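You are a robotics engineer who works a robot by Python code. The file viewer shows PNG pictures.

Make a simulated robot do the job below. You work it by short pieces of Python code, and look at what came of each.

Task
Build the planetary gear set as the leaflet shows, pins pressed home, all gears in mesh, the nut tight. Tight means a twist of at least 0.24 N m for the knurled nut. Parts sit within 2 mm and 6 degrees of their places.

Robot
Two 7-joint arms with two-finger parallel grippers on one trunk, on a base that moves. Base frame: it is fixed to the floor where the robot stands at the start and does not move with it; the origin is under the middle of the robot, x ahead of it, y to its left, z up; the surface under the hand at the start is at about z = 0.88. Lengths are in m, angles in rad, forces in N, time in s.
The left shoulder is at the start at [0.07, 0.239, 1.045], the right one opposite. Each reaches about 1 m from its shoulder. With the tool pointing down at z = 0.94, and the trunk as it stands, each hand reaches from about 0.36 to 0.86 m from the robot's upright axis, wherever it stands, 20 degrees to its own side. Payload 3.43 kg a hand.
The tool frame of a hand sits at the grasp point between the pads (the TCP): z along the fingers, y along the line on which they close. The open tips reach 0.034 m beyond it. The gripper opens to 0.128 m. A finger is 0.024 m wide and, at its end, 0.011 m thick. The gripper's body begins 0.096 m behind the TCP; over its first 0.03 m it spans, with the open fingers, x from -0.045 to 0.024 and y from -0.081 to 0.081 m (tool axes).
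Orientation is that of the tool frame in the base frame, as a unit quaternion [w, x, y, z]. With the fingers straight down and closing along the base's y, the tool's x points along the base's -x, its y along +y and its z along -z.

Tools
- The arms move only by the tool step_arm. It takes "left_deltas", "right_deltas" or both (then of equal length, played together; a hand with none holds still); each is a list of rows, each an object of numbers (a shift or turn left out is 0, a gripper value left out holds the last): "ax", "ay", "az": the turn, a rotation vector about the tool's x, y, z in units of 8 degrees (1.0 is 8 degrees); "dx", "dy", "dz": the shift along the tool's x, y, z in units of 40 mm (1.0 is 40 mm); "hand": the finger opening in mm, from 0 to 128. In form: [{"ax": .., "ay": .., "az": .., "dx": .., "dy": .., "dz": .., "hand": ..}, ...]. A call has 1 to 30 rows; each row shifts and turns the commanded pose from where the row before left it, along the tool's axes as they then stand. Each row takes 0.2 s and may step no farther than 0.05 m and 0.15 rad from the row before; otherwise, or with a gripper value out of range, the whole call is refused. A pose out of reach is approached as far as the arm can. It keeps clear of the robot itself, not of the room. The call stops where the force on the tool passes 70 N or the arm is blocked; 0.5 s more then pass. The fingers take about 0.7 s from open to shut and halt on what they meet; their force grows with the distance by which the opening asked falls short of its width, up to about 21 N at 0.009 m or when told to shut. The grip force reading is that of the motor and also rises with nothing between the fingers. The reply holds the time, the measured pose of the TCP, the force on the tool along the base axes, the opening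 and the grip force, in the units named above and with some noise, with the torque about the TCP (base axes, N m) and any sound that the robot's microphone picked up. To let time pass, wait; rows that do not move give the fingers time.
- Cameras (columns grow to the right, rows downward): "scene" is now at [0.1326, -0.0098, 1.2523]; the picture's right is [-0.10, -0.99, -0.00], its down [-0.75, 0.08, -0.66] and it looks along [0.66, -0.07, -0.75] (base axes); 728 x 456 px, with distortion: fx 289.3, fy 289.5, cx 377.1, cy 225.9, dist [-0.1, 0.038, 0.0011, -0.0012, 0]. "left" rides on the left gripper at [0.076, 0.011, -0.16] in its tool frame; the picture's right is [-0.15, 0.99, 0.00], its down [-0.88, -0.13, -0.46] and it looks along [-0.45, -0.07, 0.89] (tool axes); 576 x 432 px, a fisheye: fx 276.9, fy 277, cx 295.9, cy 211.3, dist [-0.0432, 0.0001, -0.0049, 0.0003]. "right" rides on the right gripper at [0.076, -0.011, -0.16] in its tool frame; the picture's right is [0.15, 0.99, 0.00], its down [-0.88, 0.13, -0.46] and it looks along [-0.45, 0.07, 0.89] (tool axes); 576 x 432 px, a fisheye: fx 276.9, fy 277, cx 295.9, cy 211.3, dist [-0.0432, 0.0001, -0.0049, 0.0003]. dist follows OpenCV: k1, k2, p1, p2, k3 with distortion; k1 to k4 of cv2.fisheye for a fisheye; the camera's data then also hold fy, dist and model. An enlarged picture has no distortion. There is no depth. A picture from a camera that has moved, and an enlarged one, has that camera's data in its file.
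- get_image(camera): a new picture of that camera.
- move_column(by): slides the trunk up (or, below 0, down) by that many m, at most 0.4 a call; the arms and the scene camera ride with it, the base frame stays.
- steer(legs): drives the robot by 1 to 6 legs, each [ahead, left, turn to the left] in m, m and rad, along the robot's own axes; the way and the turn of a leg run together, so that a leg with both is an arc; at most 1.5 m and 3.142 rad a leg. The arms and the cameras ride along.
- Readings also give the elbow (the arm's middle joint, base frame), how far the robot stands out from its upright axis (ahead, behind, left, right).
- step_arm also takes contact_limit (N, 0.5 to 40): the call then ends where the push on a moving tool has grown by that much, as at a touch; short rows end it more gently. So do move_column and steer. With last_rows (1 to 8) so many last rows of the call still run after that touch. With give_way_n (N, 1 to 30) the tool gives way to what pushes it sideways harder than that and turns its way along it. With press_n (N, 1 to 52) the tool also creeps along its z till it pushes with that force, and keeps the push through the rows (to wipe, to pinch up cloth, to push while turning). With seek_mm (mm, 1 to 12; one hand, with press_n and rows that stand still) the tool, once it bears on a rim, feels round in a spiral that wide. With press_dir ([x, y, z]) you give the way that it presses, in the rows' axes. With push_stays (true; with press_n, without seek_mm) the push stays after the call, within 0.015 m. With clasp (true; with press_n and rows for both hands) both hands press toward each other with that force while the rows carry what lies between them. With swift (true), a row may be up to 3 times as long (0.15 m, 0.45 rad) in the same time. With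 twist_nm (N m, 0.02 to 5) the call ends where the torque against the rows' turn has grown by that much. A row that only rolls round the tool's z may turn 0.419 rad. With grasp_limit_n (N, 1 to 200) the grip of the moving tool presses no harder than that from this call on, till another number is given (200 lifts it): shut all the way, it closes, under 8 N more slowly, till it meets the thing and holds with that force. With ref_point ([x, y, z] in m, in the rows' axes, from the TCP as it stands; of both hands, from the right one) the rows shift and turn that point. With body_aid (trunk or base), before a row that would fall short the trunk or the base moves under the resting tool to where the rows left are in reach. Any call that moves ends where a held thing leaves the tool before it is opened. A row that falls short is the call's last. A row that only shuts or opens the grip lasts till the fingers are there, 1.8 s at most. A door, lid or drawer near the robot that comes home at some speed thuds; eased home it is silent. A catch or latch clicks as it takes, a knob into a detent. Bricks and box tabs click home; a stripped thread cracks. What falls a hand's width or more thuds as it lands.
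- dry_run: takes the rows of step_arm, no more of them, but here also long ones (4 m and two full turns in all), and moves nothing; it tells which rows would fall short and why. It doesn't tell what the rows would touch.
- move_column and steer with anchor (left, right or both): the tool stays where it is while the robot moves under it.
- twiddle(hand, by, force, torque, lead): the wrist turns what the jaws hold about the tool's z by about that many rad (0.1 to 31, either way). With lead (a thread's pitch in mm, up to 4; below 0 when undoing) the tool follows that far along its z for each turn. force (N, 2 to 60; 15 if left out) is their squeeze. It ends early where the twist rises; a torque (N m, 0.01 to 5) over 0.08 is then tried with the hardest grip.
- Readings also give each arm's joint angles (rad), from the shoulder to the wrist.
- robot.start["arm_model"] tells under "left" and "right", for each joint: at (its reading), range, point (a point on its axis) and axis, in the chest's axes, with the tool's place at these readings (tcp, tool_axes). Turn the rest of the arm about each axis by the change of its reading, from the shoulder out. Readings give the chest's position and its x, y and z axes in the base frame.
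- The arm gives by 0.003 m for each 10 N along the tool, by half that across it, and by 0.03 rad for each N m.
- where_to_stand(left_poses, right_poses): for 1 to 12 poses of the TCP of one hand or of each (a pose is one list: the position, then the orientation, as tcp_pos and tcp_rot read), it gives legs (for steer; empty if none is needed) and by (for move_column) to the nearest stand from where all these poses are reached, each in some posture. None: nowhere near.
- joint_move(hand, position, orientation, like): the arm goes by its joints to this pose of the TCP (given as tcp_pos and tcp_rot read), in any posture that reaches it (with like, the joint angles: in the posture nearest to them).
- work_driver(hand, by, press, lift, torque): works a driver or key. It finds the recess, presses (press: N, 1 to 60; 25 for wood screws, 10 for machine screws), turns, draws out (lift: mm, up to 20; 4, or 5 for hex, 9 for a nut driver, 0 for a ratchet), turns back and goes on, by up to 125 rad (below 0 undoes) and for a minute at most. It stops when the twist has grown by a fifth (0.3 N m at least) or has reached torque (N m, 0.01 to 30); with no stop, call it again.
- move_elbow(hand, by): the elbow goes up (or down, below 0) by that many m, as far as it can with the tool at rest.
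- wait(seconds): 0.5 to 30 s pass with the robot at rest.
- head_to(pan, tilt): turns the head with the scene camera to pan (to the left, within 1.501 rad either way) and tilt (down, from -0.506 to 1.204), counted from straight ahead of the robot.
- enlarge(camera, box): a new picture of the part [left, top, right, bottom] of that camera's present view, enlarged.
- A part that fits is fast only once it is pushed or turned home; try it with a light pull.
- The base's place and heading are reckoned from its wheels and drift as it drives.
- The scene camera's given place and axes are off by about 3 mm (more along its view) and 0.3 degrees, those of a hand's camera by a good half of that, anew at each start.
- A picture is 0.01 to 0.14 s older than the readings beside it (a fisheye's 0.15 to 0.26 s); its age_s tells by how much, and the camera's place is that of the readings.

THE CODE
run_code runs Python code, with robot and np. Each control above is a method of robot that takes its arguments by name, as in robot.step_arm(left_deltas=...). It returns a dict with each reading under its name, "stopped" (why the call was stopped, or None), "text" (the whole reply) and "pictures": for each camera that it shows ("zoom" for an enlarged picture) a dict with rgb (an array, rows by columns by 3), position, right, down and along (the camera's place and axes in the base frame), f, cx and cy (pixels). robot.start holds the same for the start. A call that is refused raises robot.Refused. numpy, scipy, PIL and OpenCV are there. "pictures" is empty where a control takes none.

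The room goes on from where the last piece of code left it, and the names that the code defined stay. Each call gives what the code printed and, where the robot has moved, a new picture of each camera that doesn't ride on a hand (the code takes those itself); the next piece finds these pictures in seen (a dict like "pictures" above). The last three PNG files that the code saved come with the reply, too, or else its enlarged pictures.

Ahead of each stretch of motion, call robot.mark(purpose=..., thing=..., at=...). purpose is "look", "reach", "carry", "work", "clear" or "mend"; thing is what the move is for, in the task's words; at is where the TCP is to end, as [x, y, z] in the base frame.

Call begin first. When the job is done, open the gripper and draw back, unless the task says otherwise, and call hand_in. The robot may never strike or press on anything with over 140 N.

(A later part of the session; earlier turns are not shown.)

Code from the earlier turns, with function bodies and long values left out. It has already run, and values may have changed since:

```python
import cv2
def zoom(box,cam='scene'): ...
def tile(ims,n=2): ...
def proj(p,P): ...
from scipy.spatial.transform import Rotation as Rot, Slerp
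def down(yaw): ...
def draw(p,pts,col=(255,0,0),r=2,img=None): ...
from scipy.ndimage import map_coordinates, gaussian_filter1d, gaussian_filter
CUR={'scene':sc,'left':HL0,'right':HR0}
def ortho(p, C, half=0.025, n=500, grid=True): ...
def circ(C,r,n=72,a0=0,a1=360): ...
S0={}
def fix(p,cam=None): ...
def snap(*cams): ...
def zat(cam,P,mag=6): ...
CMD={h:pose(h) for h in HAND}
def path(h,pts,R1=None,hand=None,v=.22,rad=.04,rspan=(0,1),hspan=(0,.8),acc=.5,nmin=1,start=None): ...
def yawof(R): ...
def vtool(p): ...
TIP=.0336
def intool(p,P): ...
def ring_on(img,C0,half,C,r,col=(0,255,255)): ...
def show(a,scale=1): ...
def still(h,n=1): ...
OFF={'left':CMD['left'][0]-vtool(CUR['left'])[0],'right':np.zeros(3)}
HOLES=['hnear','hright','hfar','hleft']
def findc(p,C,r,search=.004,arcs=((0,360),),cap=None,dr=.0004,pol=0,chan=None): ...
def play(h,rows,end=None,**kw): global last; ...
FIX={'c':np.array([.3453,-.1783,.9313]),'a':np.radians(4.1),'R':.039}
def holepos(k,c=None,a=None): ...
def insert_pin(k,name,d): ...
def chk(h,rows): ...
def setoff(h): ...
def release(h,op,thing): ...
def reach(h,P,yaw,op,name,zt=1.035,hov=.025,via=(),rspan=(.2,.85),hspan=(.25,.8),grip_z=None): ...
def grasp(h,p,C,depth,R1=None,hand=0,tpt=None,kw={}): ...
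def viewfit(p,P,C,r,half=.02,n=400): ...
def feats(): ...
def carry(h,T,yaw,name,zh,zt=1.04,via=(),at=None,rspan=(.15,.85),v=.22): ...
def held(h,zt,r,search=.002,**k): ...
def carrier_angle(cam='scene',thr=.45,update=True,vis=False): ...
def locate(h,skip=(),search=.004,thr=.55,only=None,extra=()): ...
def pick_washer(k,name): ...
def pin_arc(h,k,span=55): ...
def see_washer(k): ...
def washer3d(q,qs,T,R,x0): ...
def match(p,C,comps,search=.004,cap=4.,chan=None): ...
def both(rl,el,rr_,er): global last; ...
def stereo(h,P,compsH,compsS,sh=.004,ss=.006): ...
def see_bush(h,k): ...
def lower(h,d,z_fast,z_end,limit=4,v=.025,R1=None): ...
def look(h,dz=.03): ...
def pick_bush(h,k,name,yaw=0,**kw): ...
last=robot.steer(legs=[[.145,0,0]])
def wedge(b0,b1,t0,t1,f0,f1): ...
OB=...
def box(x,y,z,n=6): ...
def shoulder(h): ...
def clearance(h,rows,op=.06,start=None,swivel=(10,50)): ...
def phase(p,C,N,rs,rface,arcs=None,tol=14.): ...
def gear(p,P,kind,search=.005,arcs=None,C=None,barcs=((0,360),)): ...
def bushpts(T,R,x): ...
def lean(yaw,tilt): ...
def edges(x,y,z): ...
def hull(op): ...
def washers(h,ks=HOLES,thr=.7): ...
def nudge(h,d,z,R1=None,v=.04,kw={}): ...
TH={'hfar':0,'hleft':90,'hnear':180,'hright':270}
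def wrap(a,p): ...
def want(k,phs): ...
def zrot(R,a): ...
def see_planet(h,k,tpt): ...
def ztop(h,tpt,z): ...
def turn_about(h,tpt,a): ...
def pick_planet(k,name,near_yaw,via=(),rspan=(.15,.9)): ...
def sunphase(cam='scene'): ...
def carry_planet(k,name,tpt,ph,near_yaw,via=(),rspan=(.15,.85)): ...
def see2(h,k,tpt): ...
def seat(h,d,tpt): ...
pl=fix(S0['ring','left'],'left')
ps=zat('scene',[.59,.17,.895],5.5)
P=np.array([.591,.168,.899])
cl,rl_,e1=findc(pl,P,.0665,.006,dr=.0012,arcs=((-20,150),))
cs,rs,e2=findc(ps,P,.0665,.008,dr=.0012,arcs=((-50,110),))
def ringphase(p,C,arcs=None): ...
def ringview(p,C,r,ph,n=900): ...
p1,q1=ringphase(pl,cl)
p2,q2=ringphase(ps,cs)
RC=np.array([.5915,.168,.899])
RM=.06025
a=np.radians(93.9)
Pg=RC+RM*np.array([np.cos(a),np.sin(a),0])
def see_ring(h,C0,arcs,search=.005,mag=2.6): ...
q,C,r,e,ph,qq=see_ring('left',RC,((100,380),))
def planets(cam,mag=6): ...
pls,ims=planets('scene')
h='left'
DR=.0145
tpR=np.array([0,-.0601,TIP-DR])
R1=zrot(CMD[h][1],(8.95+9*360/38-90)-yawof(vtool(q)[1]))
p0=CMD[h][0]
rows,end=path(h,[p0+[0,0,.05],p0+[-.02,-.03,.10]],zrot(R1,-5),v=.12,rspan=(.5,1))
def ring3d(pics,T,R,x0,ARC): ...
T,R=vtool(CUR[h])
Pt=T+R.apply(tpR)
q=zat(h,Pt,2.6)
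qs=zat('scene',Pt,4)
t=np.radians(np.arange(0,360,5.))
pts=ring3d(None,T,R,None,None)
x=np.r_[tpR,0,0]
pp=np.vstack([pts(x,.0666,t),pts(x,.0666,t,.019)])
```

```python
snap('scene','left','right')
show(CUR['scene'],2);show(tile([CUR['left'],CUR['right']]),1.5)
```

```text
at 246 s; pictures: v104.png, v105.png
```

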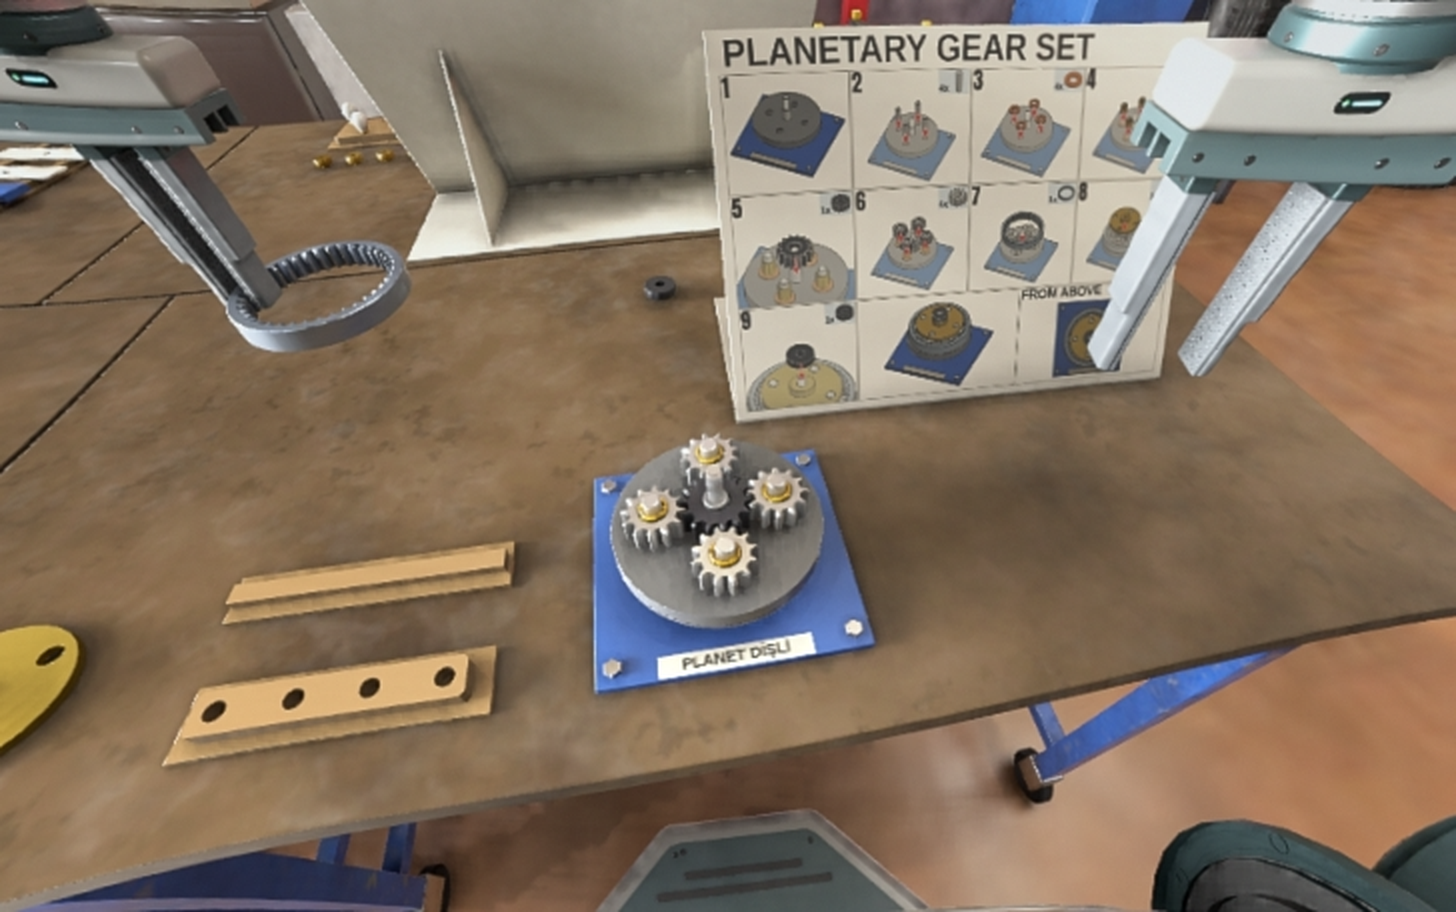

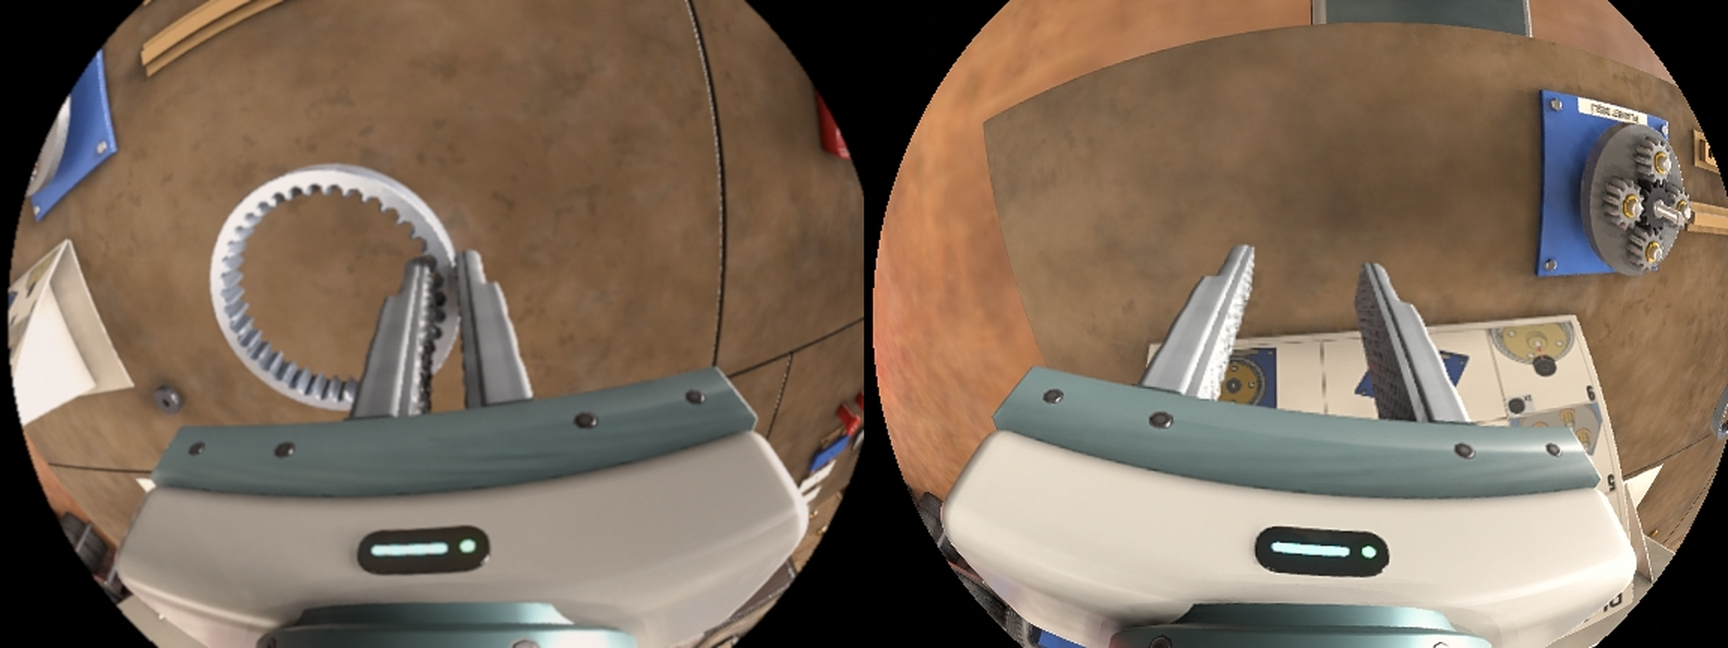

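```python
show(tile([zoom([480,85,600,160]),zoom([355,140,475,215]),zoom([425,135,545,210])],2),1.2)
out,ims=planets('scene');show(tile(ims,4),.9)
h='left';yaw=-41.0
R1=down(yaw);T=np.array([*FIX['c'][:2],0])-R1.apply(tpR)*[1,1,0];print(T)
p0=CMD[h][0]
pts=[[.47,.10,1.05],[T[0]+.005,T[1]+.05,1.05],[T[0],T[1],1.045],[T[0],T[1],1.015]]
rows,end=path(h,pts,yaw,rad=.05,rspan=(.1,.8),v=.18,acc=.35);print(len(rows));chk(h,rows);clearance(h,rows,op=.015)
p,R=CMD[h];
for r in rows:
    p=p+R.apply([r.get(k,0)*.04 for k in ('dx','dy','dz')]);R=R*Rot.from_rotvec([r.get(k,0)*np.radians(8) for k in ('ax','ay','az')])
    C=p+R.apply(tpR);ring=np.vstack([circ(C,.067),circ(C-[0,0,.019],.067)])
    print(np.round(p,3),np.round(C,3),{k:round(t.query(ring)[0].min(),3) for k,t in OB.items()})
```

```text
hnear [-0.12 -0.16] 11.24 (0.83, np.float64(0.13)) ring tooth at 1.65
hright [ 1.04 -0.64] 27.33 (0.74, np.float64(0.08)) ring tooth at 2.0
hfar [ 0.72 -1.52] 9.33 (0.73, np.float64(0.07)) ring tooth at 1.05
hleft [-0.32  0.92] 26.39 (0.73, np.float64(0.09)) ring tooth at 1.7
[ 0.3847 -0.1319  0.    ]
14
clearance (hand, forearm) {'leaflet': array([0.131, 0.217]), 'board': array([0.214, 0.232])} shoulder-wrist 0.433 0.554
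[0.561 0.192 1.019] [0.56  0.132 1.   ] {'leaflet': np.float64(0.258), 'board': np.float64(0.197)}
[0.546 0.178 1.024] [0.545 0.118 1.005] {'leaflet': np.float64(0.243), 'board': np.float64(0.213)}
[0.524 0.154 1.032] [0.521 0.094 1.013] {'leaflet': np.float64(0.221), 'board': np.float64(0.24)}
[0.499 0.129 1.04 ] [0.492 0.07  1.021] {'leaflet': np.float64(0.201), 'board': np.float64(0.272)}
[0.477 0.102 1.046] [0.464 0.043 1.027] {'leaflet': np.float64(0.182), 'board': np.float64(0.302)}
[0.458 0.072 1.05 ] [0.439 0.015 1.03 ] {'leaflet': np.float64(0.164), 'board': np.float64(0.329)}
[0.443 0.039 1.05 ] [ 0.418 -0.015  1.031] {'leaflet': np.float64(0.148), 'board': np.float64(0.352)}
[0.429 0.007 1.05 ] [ 0.398 -0.045  1.031] {'leaflet': np.float64(0.136), 'board': np.float64(0.373)}
[ 0.414 -0.026  1.05 ] [ 0.379 -0.075  1.031] {'leaflet': np.float64(0.129), 'board': np.float64(0.394)}
[ 0.4   -0.059  1.05 ] [ 0.362 -0.105  1.031] {'leaflet': np.float64(0.126), 'board': np.float64(0.413)}
[ 0.39  -0.093  1.049] [ 0.35  -0.139  1.029] {'leaflet': np.float64(0.123), 'board': np.float64(0.427)}
[ 0.385 -0.125  1.041] [ 0.346 -0.17   1.022] {'leaflet': np.float64(0.117), 'board': np.float64(0.431)}
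[ 0.385 -0.132  1.022] [ 0.345 -0.177  1.003] {'leaflet': np.float64(0.108), 'board': np.float64(0.429)}
[ 0.385 -0.132  1.015] [ 0.345 -0.177  0.996] {'leaflet': np.float64(0.104), 'board': np.float64(0.428)}
at 246 s; pictures: scene, v106.png, v107.png
```

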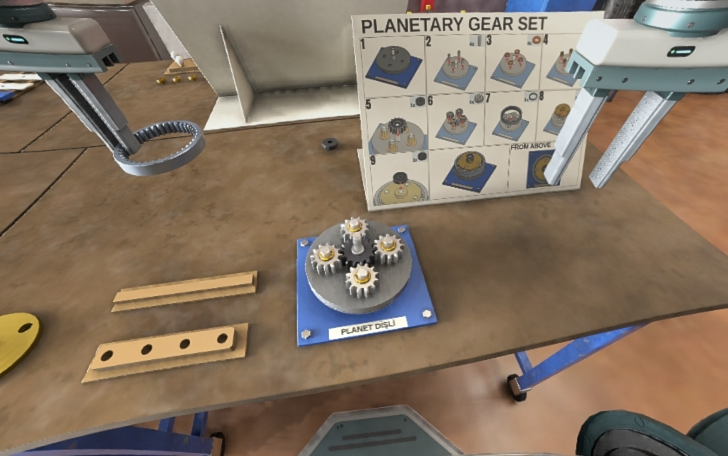

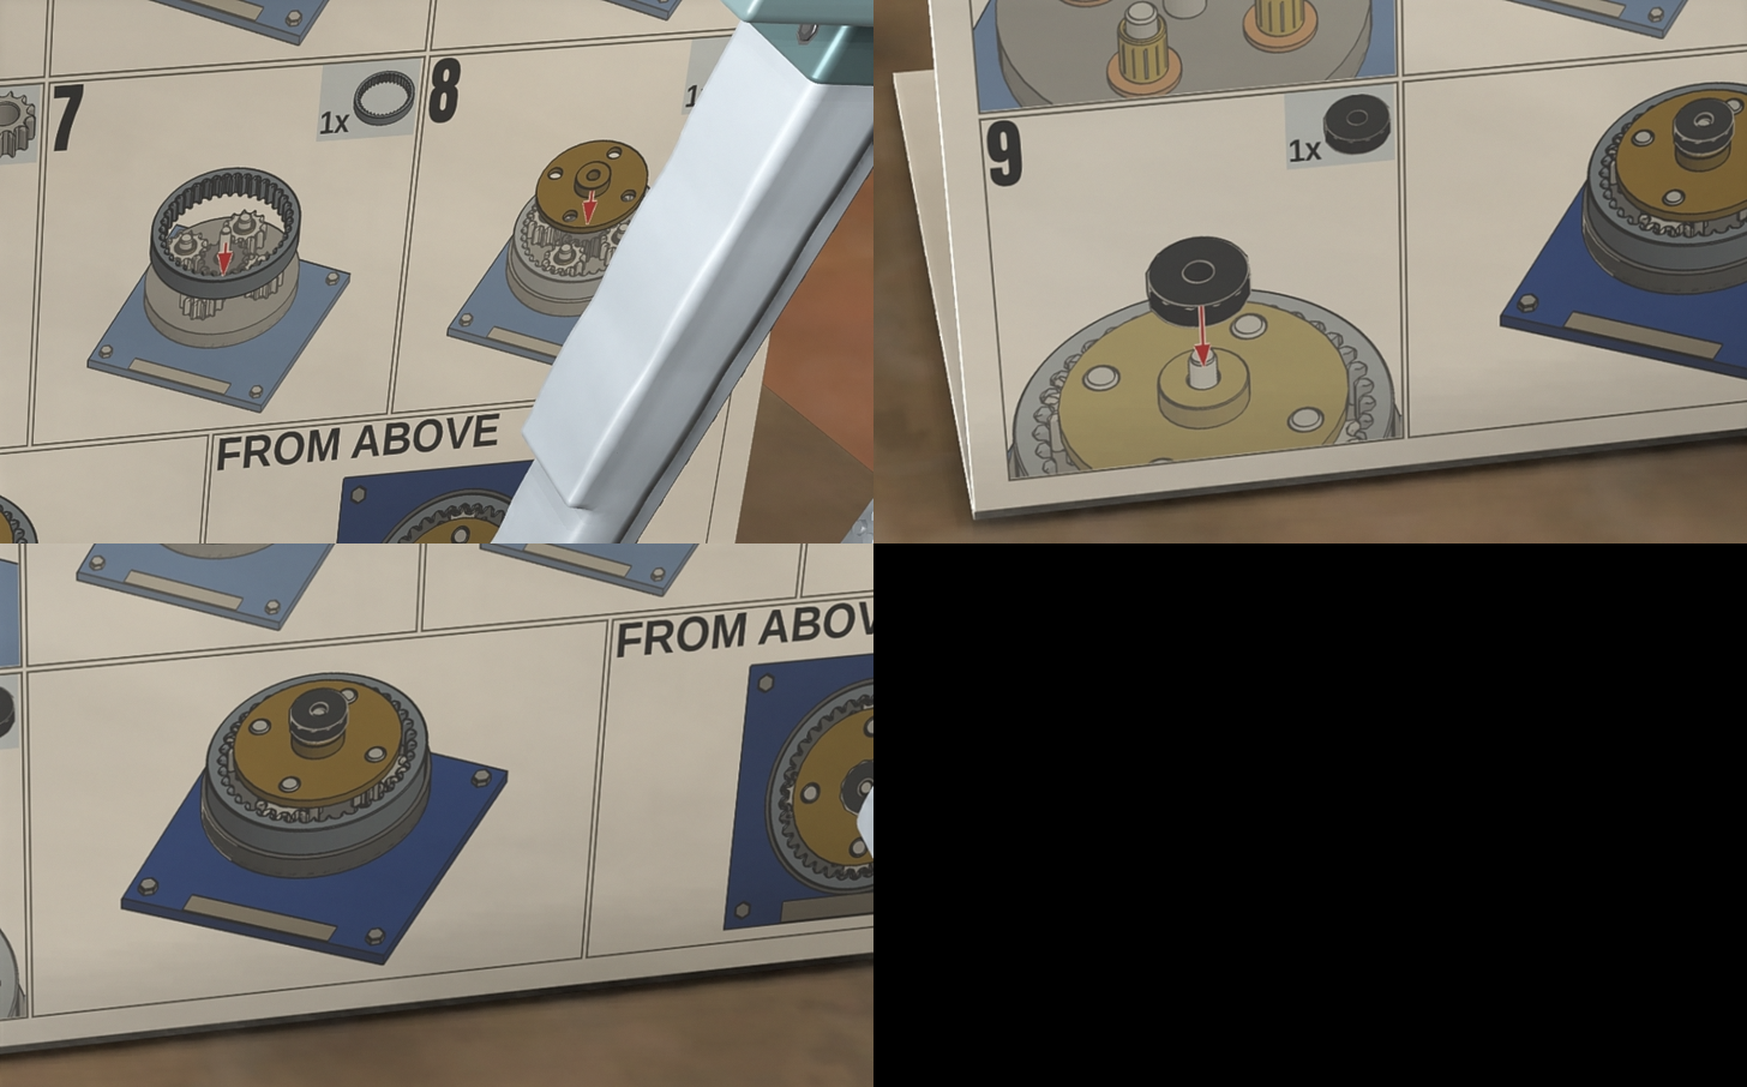

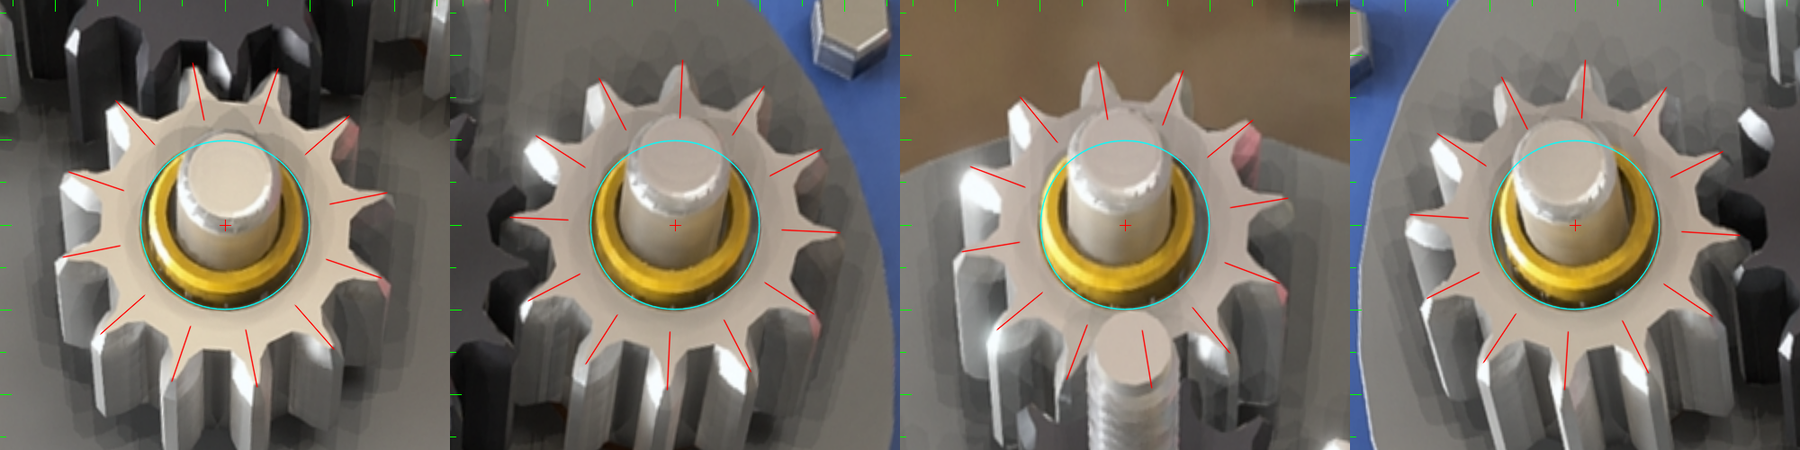

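```python
h='left';yaw=-41.0
robot.mark(purpose='carry',thing='ring gear',at=[T[0],T[1],.9695])
Tc=T+OFF[h]*[1,1,0]
pts=[[.47,.10,1.05],[Tc[0]+.005,Tc[1]+.05,1.05],[Tc[0],Tc[1],1.045],[Tc[0],Tc[1],1.003]]
rows,end=path(h,pts,yaw,rad=.05,rspan=(.1,.8),v=.18,acc=.35);chk(h,rows)
play(h,rows+still(h),end);snap(h,'scene','right')
Tv,Rv=vtool(CUR[h]);print(Tv,yawof(Rv),Rv.apply([0,0,1]))
C0=Tv+Rv.apply(tpR)
show(tile([zat(h,C0,2.4),zat('scene',C0,4)],2),1.3);show(zat('right',C0,3),1.3)
```

```text
t=250.4 left tcp [ 0.3853 -0.1288  1.0046] yaw -40.96 err mm [1.43 3.23 1.6 ] mrad [-5.6  2.1  0.6] F [-1.3, -0.2, -4.8] T [0.18, -0.18, 0.03] open 0.0141 grip 21.2
[ 0.3862 -0.1298  1.0034] -40.726329932635814 [-0.001  -0.0043 -1.    ]
at 250 s; pictures: scene, v108.png, v109.png
```

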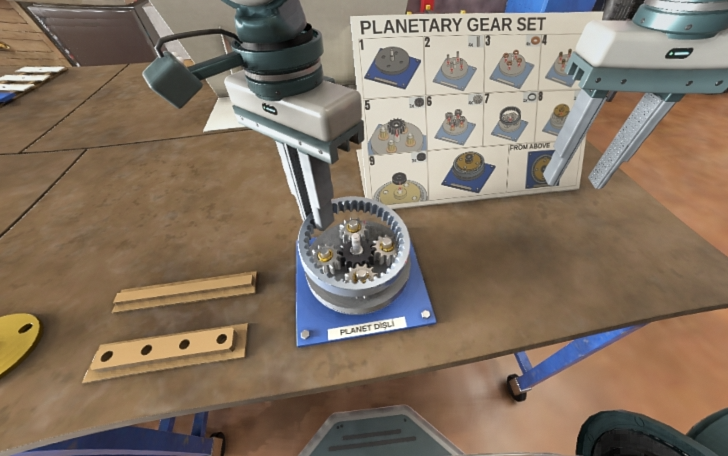

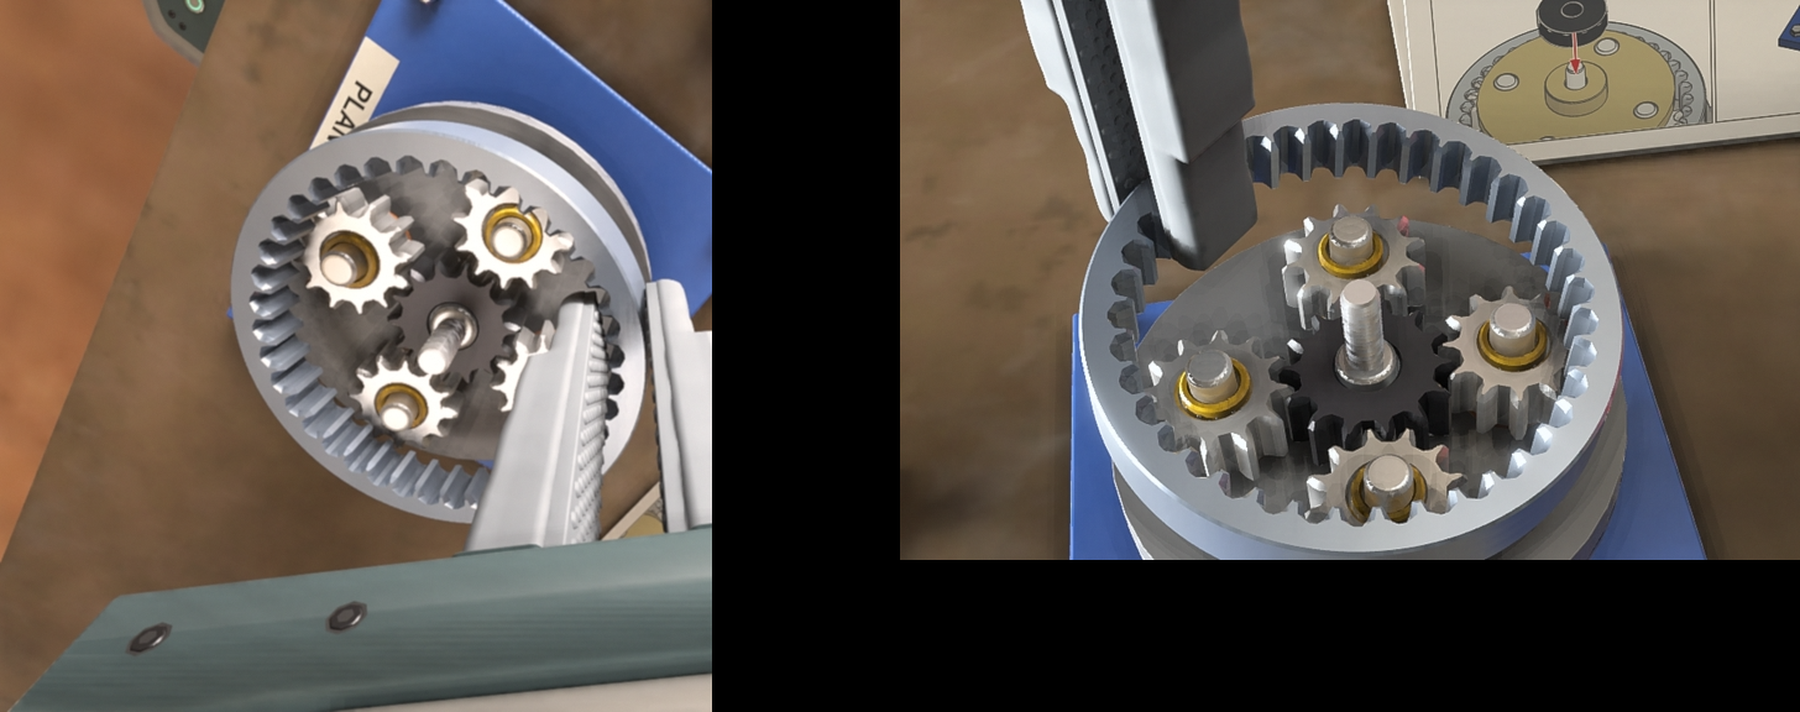

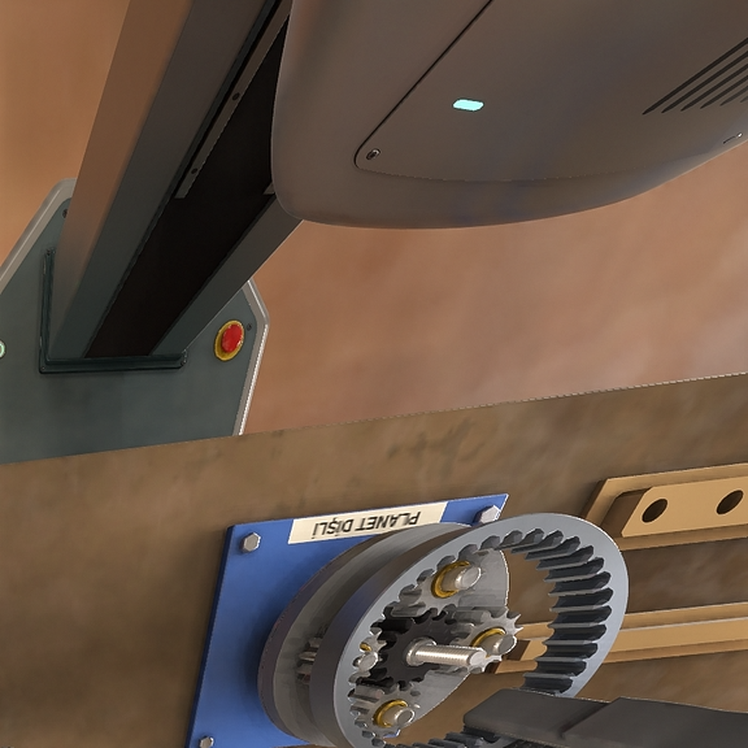

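```python
from scipy.optimize import minimize
snap('left','scene','right')
Tv,Rv=vtool(CUR['left']);C0=Tv+Rv.apply(tpR)
def zbox(cam,P,rad):
    p=CUR[cam];pts=np.vstack([circ(P,rad),circ(np.array(P)-[0,0,.025],rad)]);uv=proj(p,pts);H,Wd=p['rgb'].shape[:2]
    b=[max(0,uv[:,0].min()),max(0,uv[:,1].min()),min(Wd,uv[:,0].max()),min(H,uv[:,1].max())]
    return fix(robot.enlarge(camera=cam,box=[int(round(x)) for x in b])['pictures']['zoom'],cam)
Z={c:zbox(c,C0,.072) for c in ('left','scene','right')}
def ringpts(C,Rm,r,dz,n=180):
    t=np.radians(np.arange(n)*360/n);return C+Rm.apply(np.stack([r*np.cos(t),r*np.sin(t),0*t+dz],1))
def over(q,C,Rm,ph=None):
    im=draw(q,ringpts(C,Rm,.0666,0),(255,0,0),.8);im=draw(q,ringpts(C,Rm,.0666,-.019),(0,255,0),.8,im);return im
Rm0=Rv*Rot.from_euler('x',180,degrees=True)
for c in Z: show(over(Z[c],C0,Rm0),1.6)
print(robot.wait(seconds=.5)['text'][:400] if False else '')
```

```text
at 250 s; pictures: v110.png, v111.png, v112.png
```

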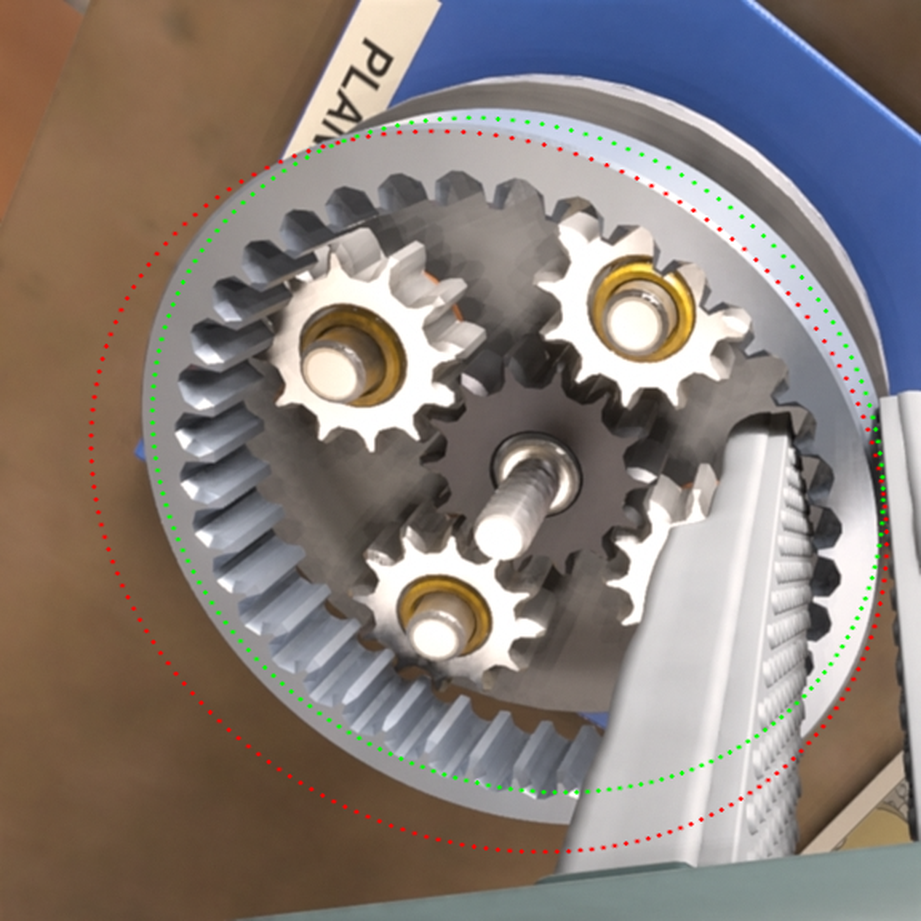

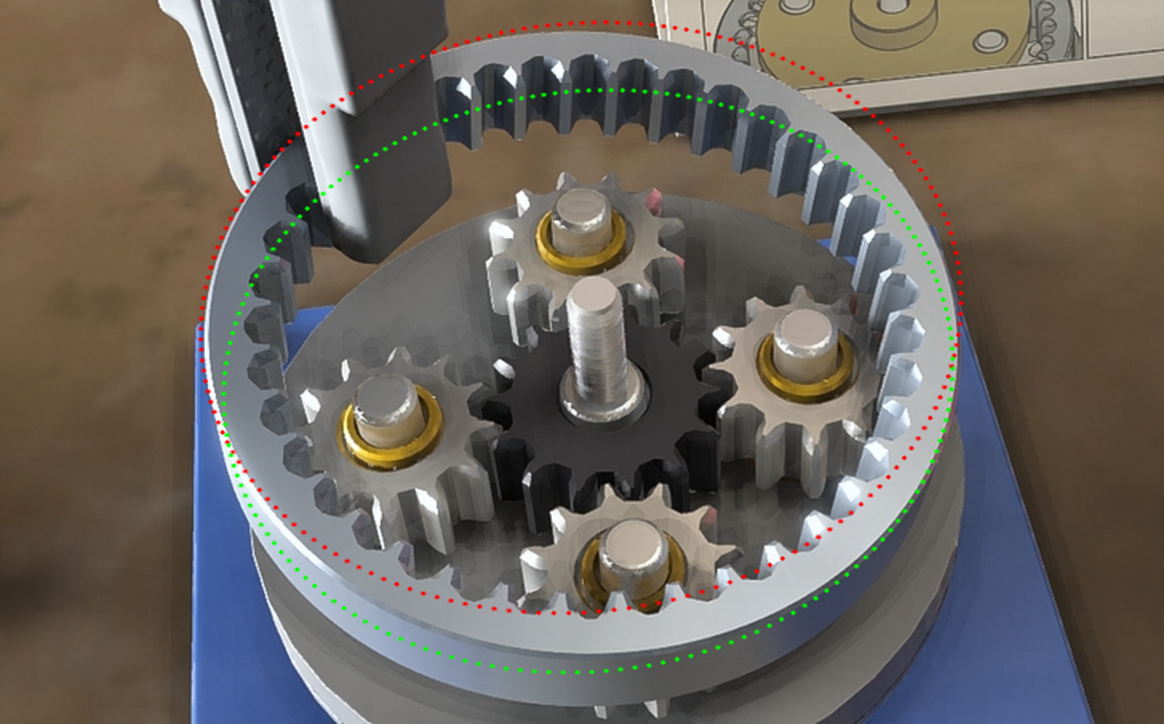

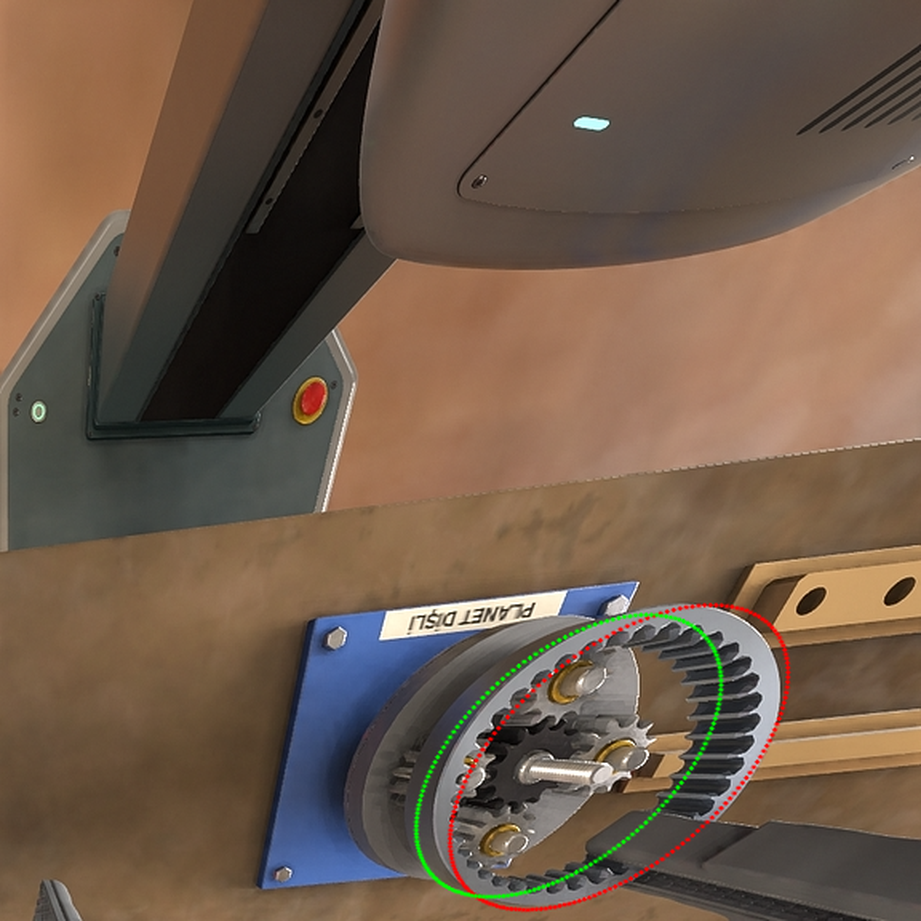

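```python
def gradimg(q,s):
    im=q['rgb'].astype(float);return gaussian_filter(im,(s,s,0),order=(0,1,0)),gaussian_filter(im,(s,s,0),order=(1,0,0))
def edge_score(q,G,P,Pn,cap):
    uv=proj(q,P);un=proj(q,Pn)-uv;un/=np.linalg.norm(un,axis=1)[:,None];nx,ny=-un[:,1],un[:,0]
    g=np.stack([map_coordinates(G[0][...,c],[uv[:,1],uv[:,0]],order=1)*nx+map_coordinates(G[1][...,c],[uv[:,1],uv[:,0]],order=1)*ny for c in range(3)],1)
    g=np.sqrt((g**2).mean(1));return g/(g+cap)
def fitring(Z,C,Rm,RO=.0666,H=.019,sig=(6,3,1.5),cams=None):
    cams=cams or list(Z);x=np.zeros(5)
    t=np.radians(np.arange(0,360,3.));U=np.stack([np.cos(t),np.sin(t),0*t],1);V=np.stack([-np.sin(t),np.cos(t),0*t],1)
    def mk(x): return C+x[:3]*.001,Rot.from_rotvec([x[3]*.015,x[4]*.015,0])*Rm
    for s in sig:
        G={c:gradimg(Z[c],s) for c in cams}
        def f(x):
            Cc,R=mk(x);tot=0
            for c in cams:
                q=Z[c];P=Cc+R.apply(RO*U);Vw=R.apply(V)*1e-4;tot+=edge_score(q,G[c],P,P+Vw,6/s).sum()
                vis=((q['position']-P)*R.apply(U)).sum(1)>.02;Pb=(P+R.apply([0,0,-H]))[vis]
                if len(Pb): tot+=edge_score(q,G[c],Pb,Pb+Vw[vis],6/s).sum()
            return -tot
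        r=minimize(f,x,method='Nelder-Mead',options=dict(initial_simplex=np.vstack([x,x+np.eye(5)*s/3]),xatol=.02,fatol=.01,maxfev=900));x=r.x
    return mk(x)+(-r.fun,)
# start: hinge at the grip
Gp=Tv+Rv.apply([0,0,.028]);best=None
for a in (5,7,9):
    Rt=Rot.from_rotvec(Rv.apply([1,0,0])*np.radians(-a))
    Cs=Gp+Rt.apply(C0-Gp)
    if Cs[2]>C0[2]: Rt=Rt.inv();Cs=Gp+Rt.apply(C0-Gp)
    r=fitring(Z,Cs,Rt*Rm0);n=r[1].apply([0,0,1]);print(a,r[0],n,np.degrees(np.arccos(n[2])),np.degrees(np.arctan2(n[1],n[0])),r[2])
    if best is None or r[2]>best[2]: best=r
Cr,Rr,_=best
for c in Z: show(over(Z[c],Cr,Rr),1.6)
print('low point',ringpts(Cr,Rr,.0666,-.019)[:,2].min(),'in tool',intool(CUR['left'],Cr))
```

```text
5 [ 0.3453 -0.1758  0.9788] [-0.0767 -0.1054  0.9915] 7.490293238874034 -126.0206783883464 292.83514393514804
7 [ 0.3453 -0.1758  0.9787] [-0.0769 -0.1058  0.9914] 7.515143692158191 -126.03670190715165 292.85013505483346
9 [ 0.3461 -0.1756  0.9766] [-0.0994 -0.0735  0.9923] 7.1005564073298695 -143.52718735446857 295.44390774657353
low point 0.9494803380133827 in tool [ 0.0005 -0.0608  0.0271]
at 250 s; pictures: v113.png, v114.png, v115.png
```

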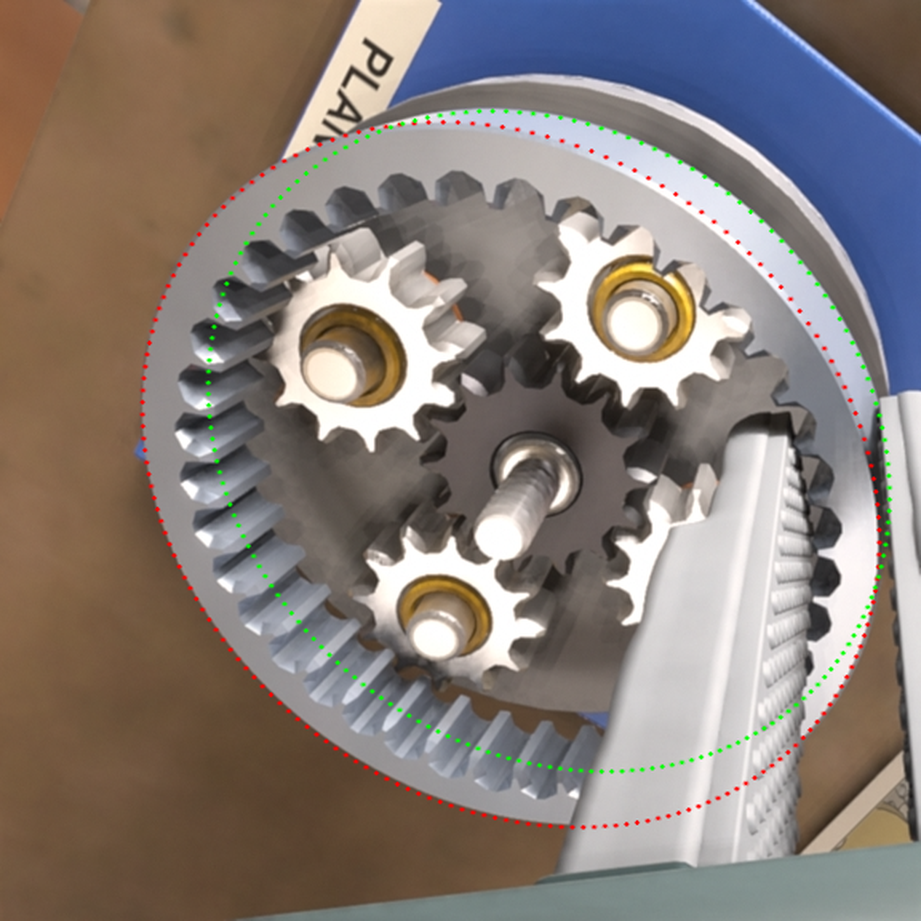

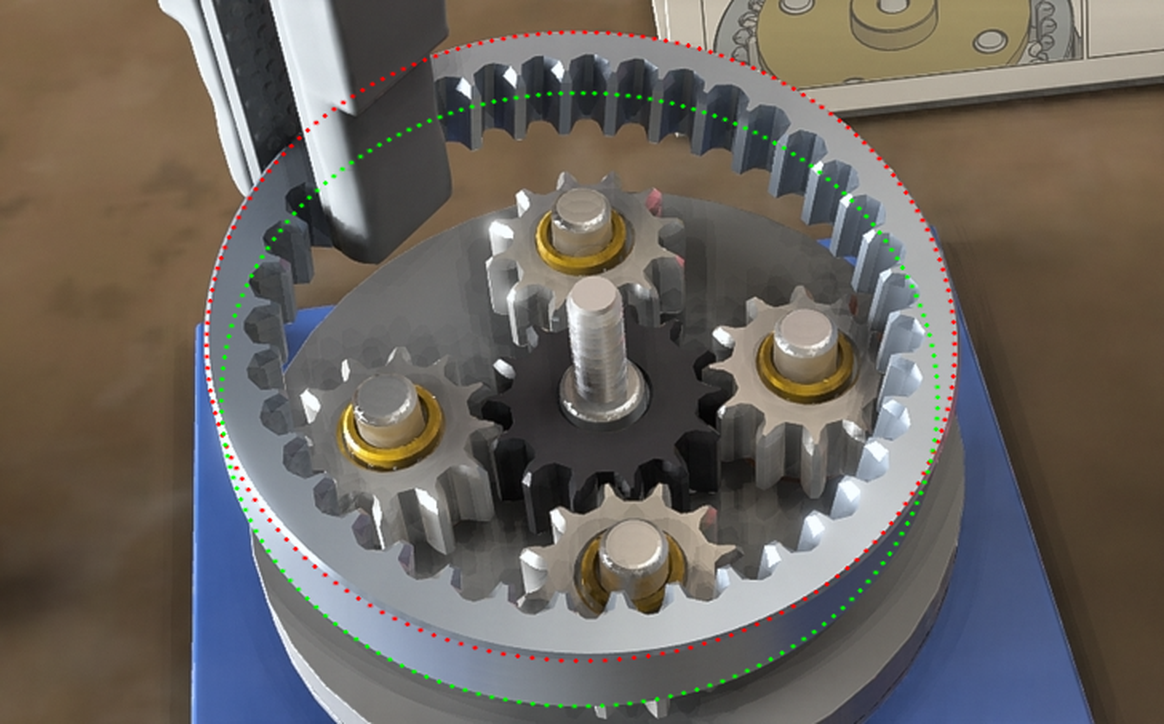

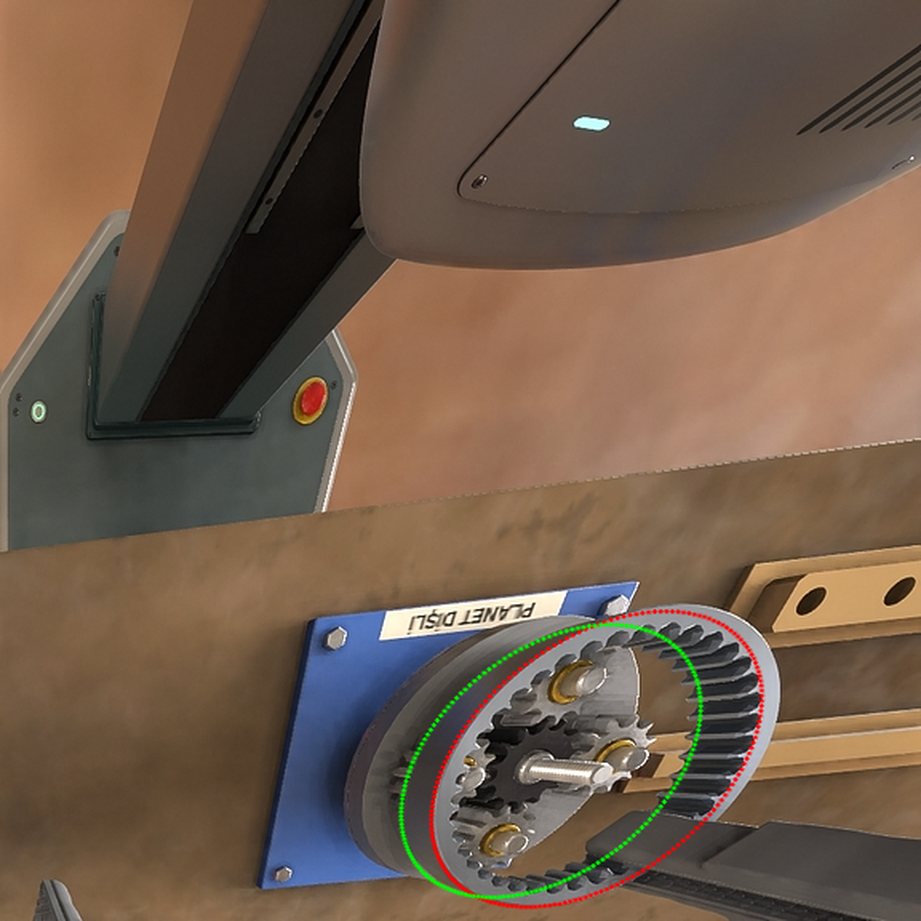

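```python
Rt=Rot.from_rotvec(Rv.apply([1,0,0])*np.radians(-7));Cs=Gp+Rt.apply(C0-Gp)
if Cs[2]>C0[2]: Rt=Rt.inv();Cs=Gp+Rt.apply(C0-Gp)
Cr,Rr,_=fitring(Z,Cs,Rt*Rm0,sig=(3,1.5));print(Cr,Rr.apply([0,0,1]),intool(CUR['left'],Cr))
def tiltR(n):
    n=np.array(n);ax=np.cross([0,0,1.],n);s=np.linalg.norm(ax);return Rot.from_rotvec(ax/s*np.arcsin(s)) if s>1e-9 else Rot.identity()
def incam(q,C,n):
    """the same picture in a frame in which the plane (C,n) is level"""
    Ri=tiltR(n).inv();o=dict(q);o['position']=C+Ri.apply(q['position']-C)
    for k in ('right','down','along'): o[k]=Ri.apply(q[k])
    return o
ims=[]
for c,arcs in (('left',((70,320),)),('scene',((80,385),))):
    q=incam(Z[c],Cr,Rr.apply([0,0,1]));Cq,r,e=findc(q,Cr,.0662,.002,dr=.001,arcs=arcs);ph,qq=ringphase(q,Cq,arcs);print(c,Cq,r,e,ph,qq);ims.append(ringview(q,Cq,r,ph))
show(tile(ims,2))
a0=FIX['a'];s,ims=locate('left',skip=('hfar',));FIX['a']=a0;show(tile(ims,5))
print(last['text'][:500])
```

```text
[ 0.3453 -0.1758  0.9788] [-0.0769 -0.1056  0.9914] [ 0.001  -0.0614  0.0249]
left [ 0.347  -0.1752  0.9788] 0.0662 0.5533474093955342 1.440723059067117 0.09343388776734235
scene [ 0.3455 -0.1764  0.9788] 0.06653333333333333 0.662842507692078 2.0529723429095923 0.08860304646758123
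   hnear [0.48 0.92] 0.76
   hright [2.2 2.2] 0.72
   hleft [0.4 2.4] 0.76
   post [1.44 1.44] 0.82
  shift mm [1.15 3.11 2.27] angle 5.43 res [ 0.41  0.1  -0.02 -0.64 -0.04 -0.08 -0.15  0.37  0.34  0.34]
time_s: 250.4
left_tcp_pos: [0.3853, -0.1288, 1.0046]
left_tcp_rot: [0.0, 0.35, 0.937, -0.003]
left_wrist_force: [-1.3, -0.2, -4.8]
left_torque: [0.18, -0.18, 0.03]
left_opening: 0.0141
left_grip_force: 21.2
left_joint angles: [2.18, 0.408, -1.637, 2.175, -1.007, 1.408, -2.155]
left_elbow: [0.398, 0.2083, 1.2753]
right_tcp_pos: [0.3901, -0.4721, 1.0407]
right_tcp_rot: [-0.003, 0.086, 0.996, 0.002]
right_wrist_force: [0.0, -0.6, 0.5]
right_torque: [-0.01, -0.04, 0.04]
right_opening: 0.0525
right_
at 250 s; pictures: v116.png, v117.png
```

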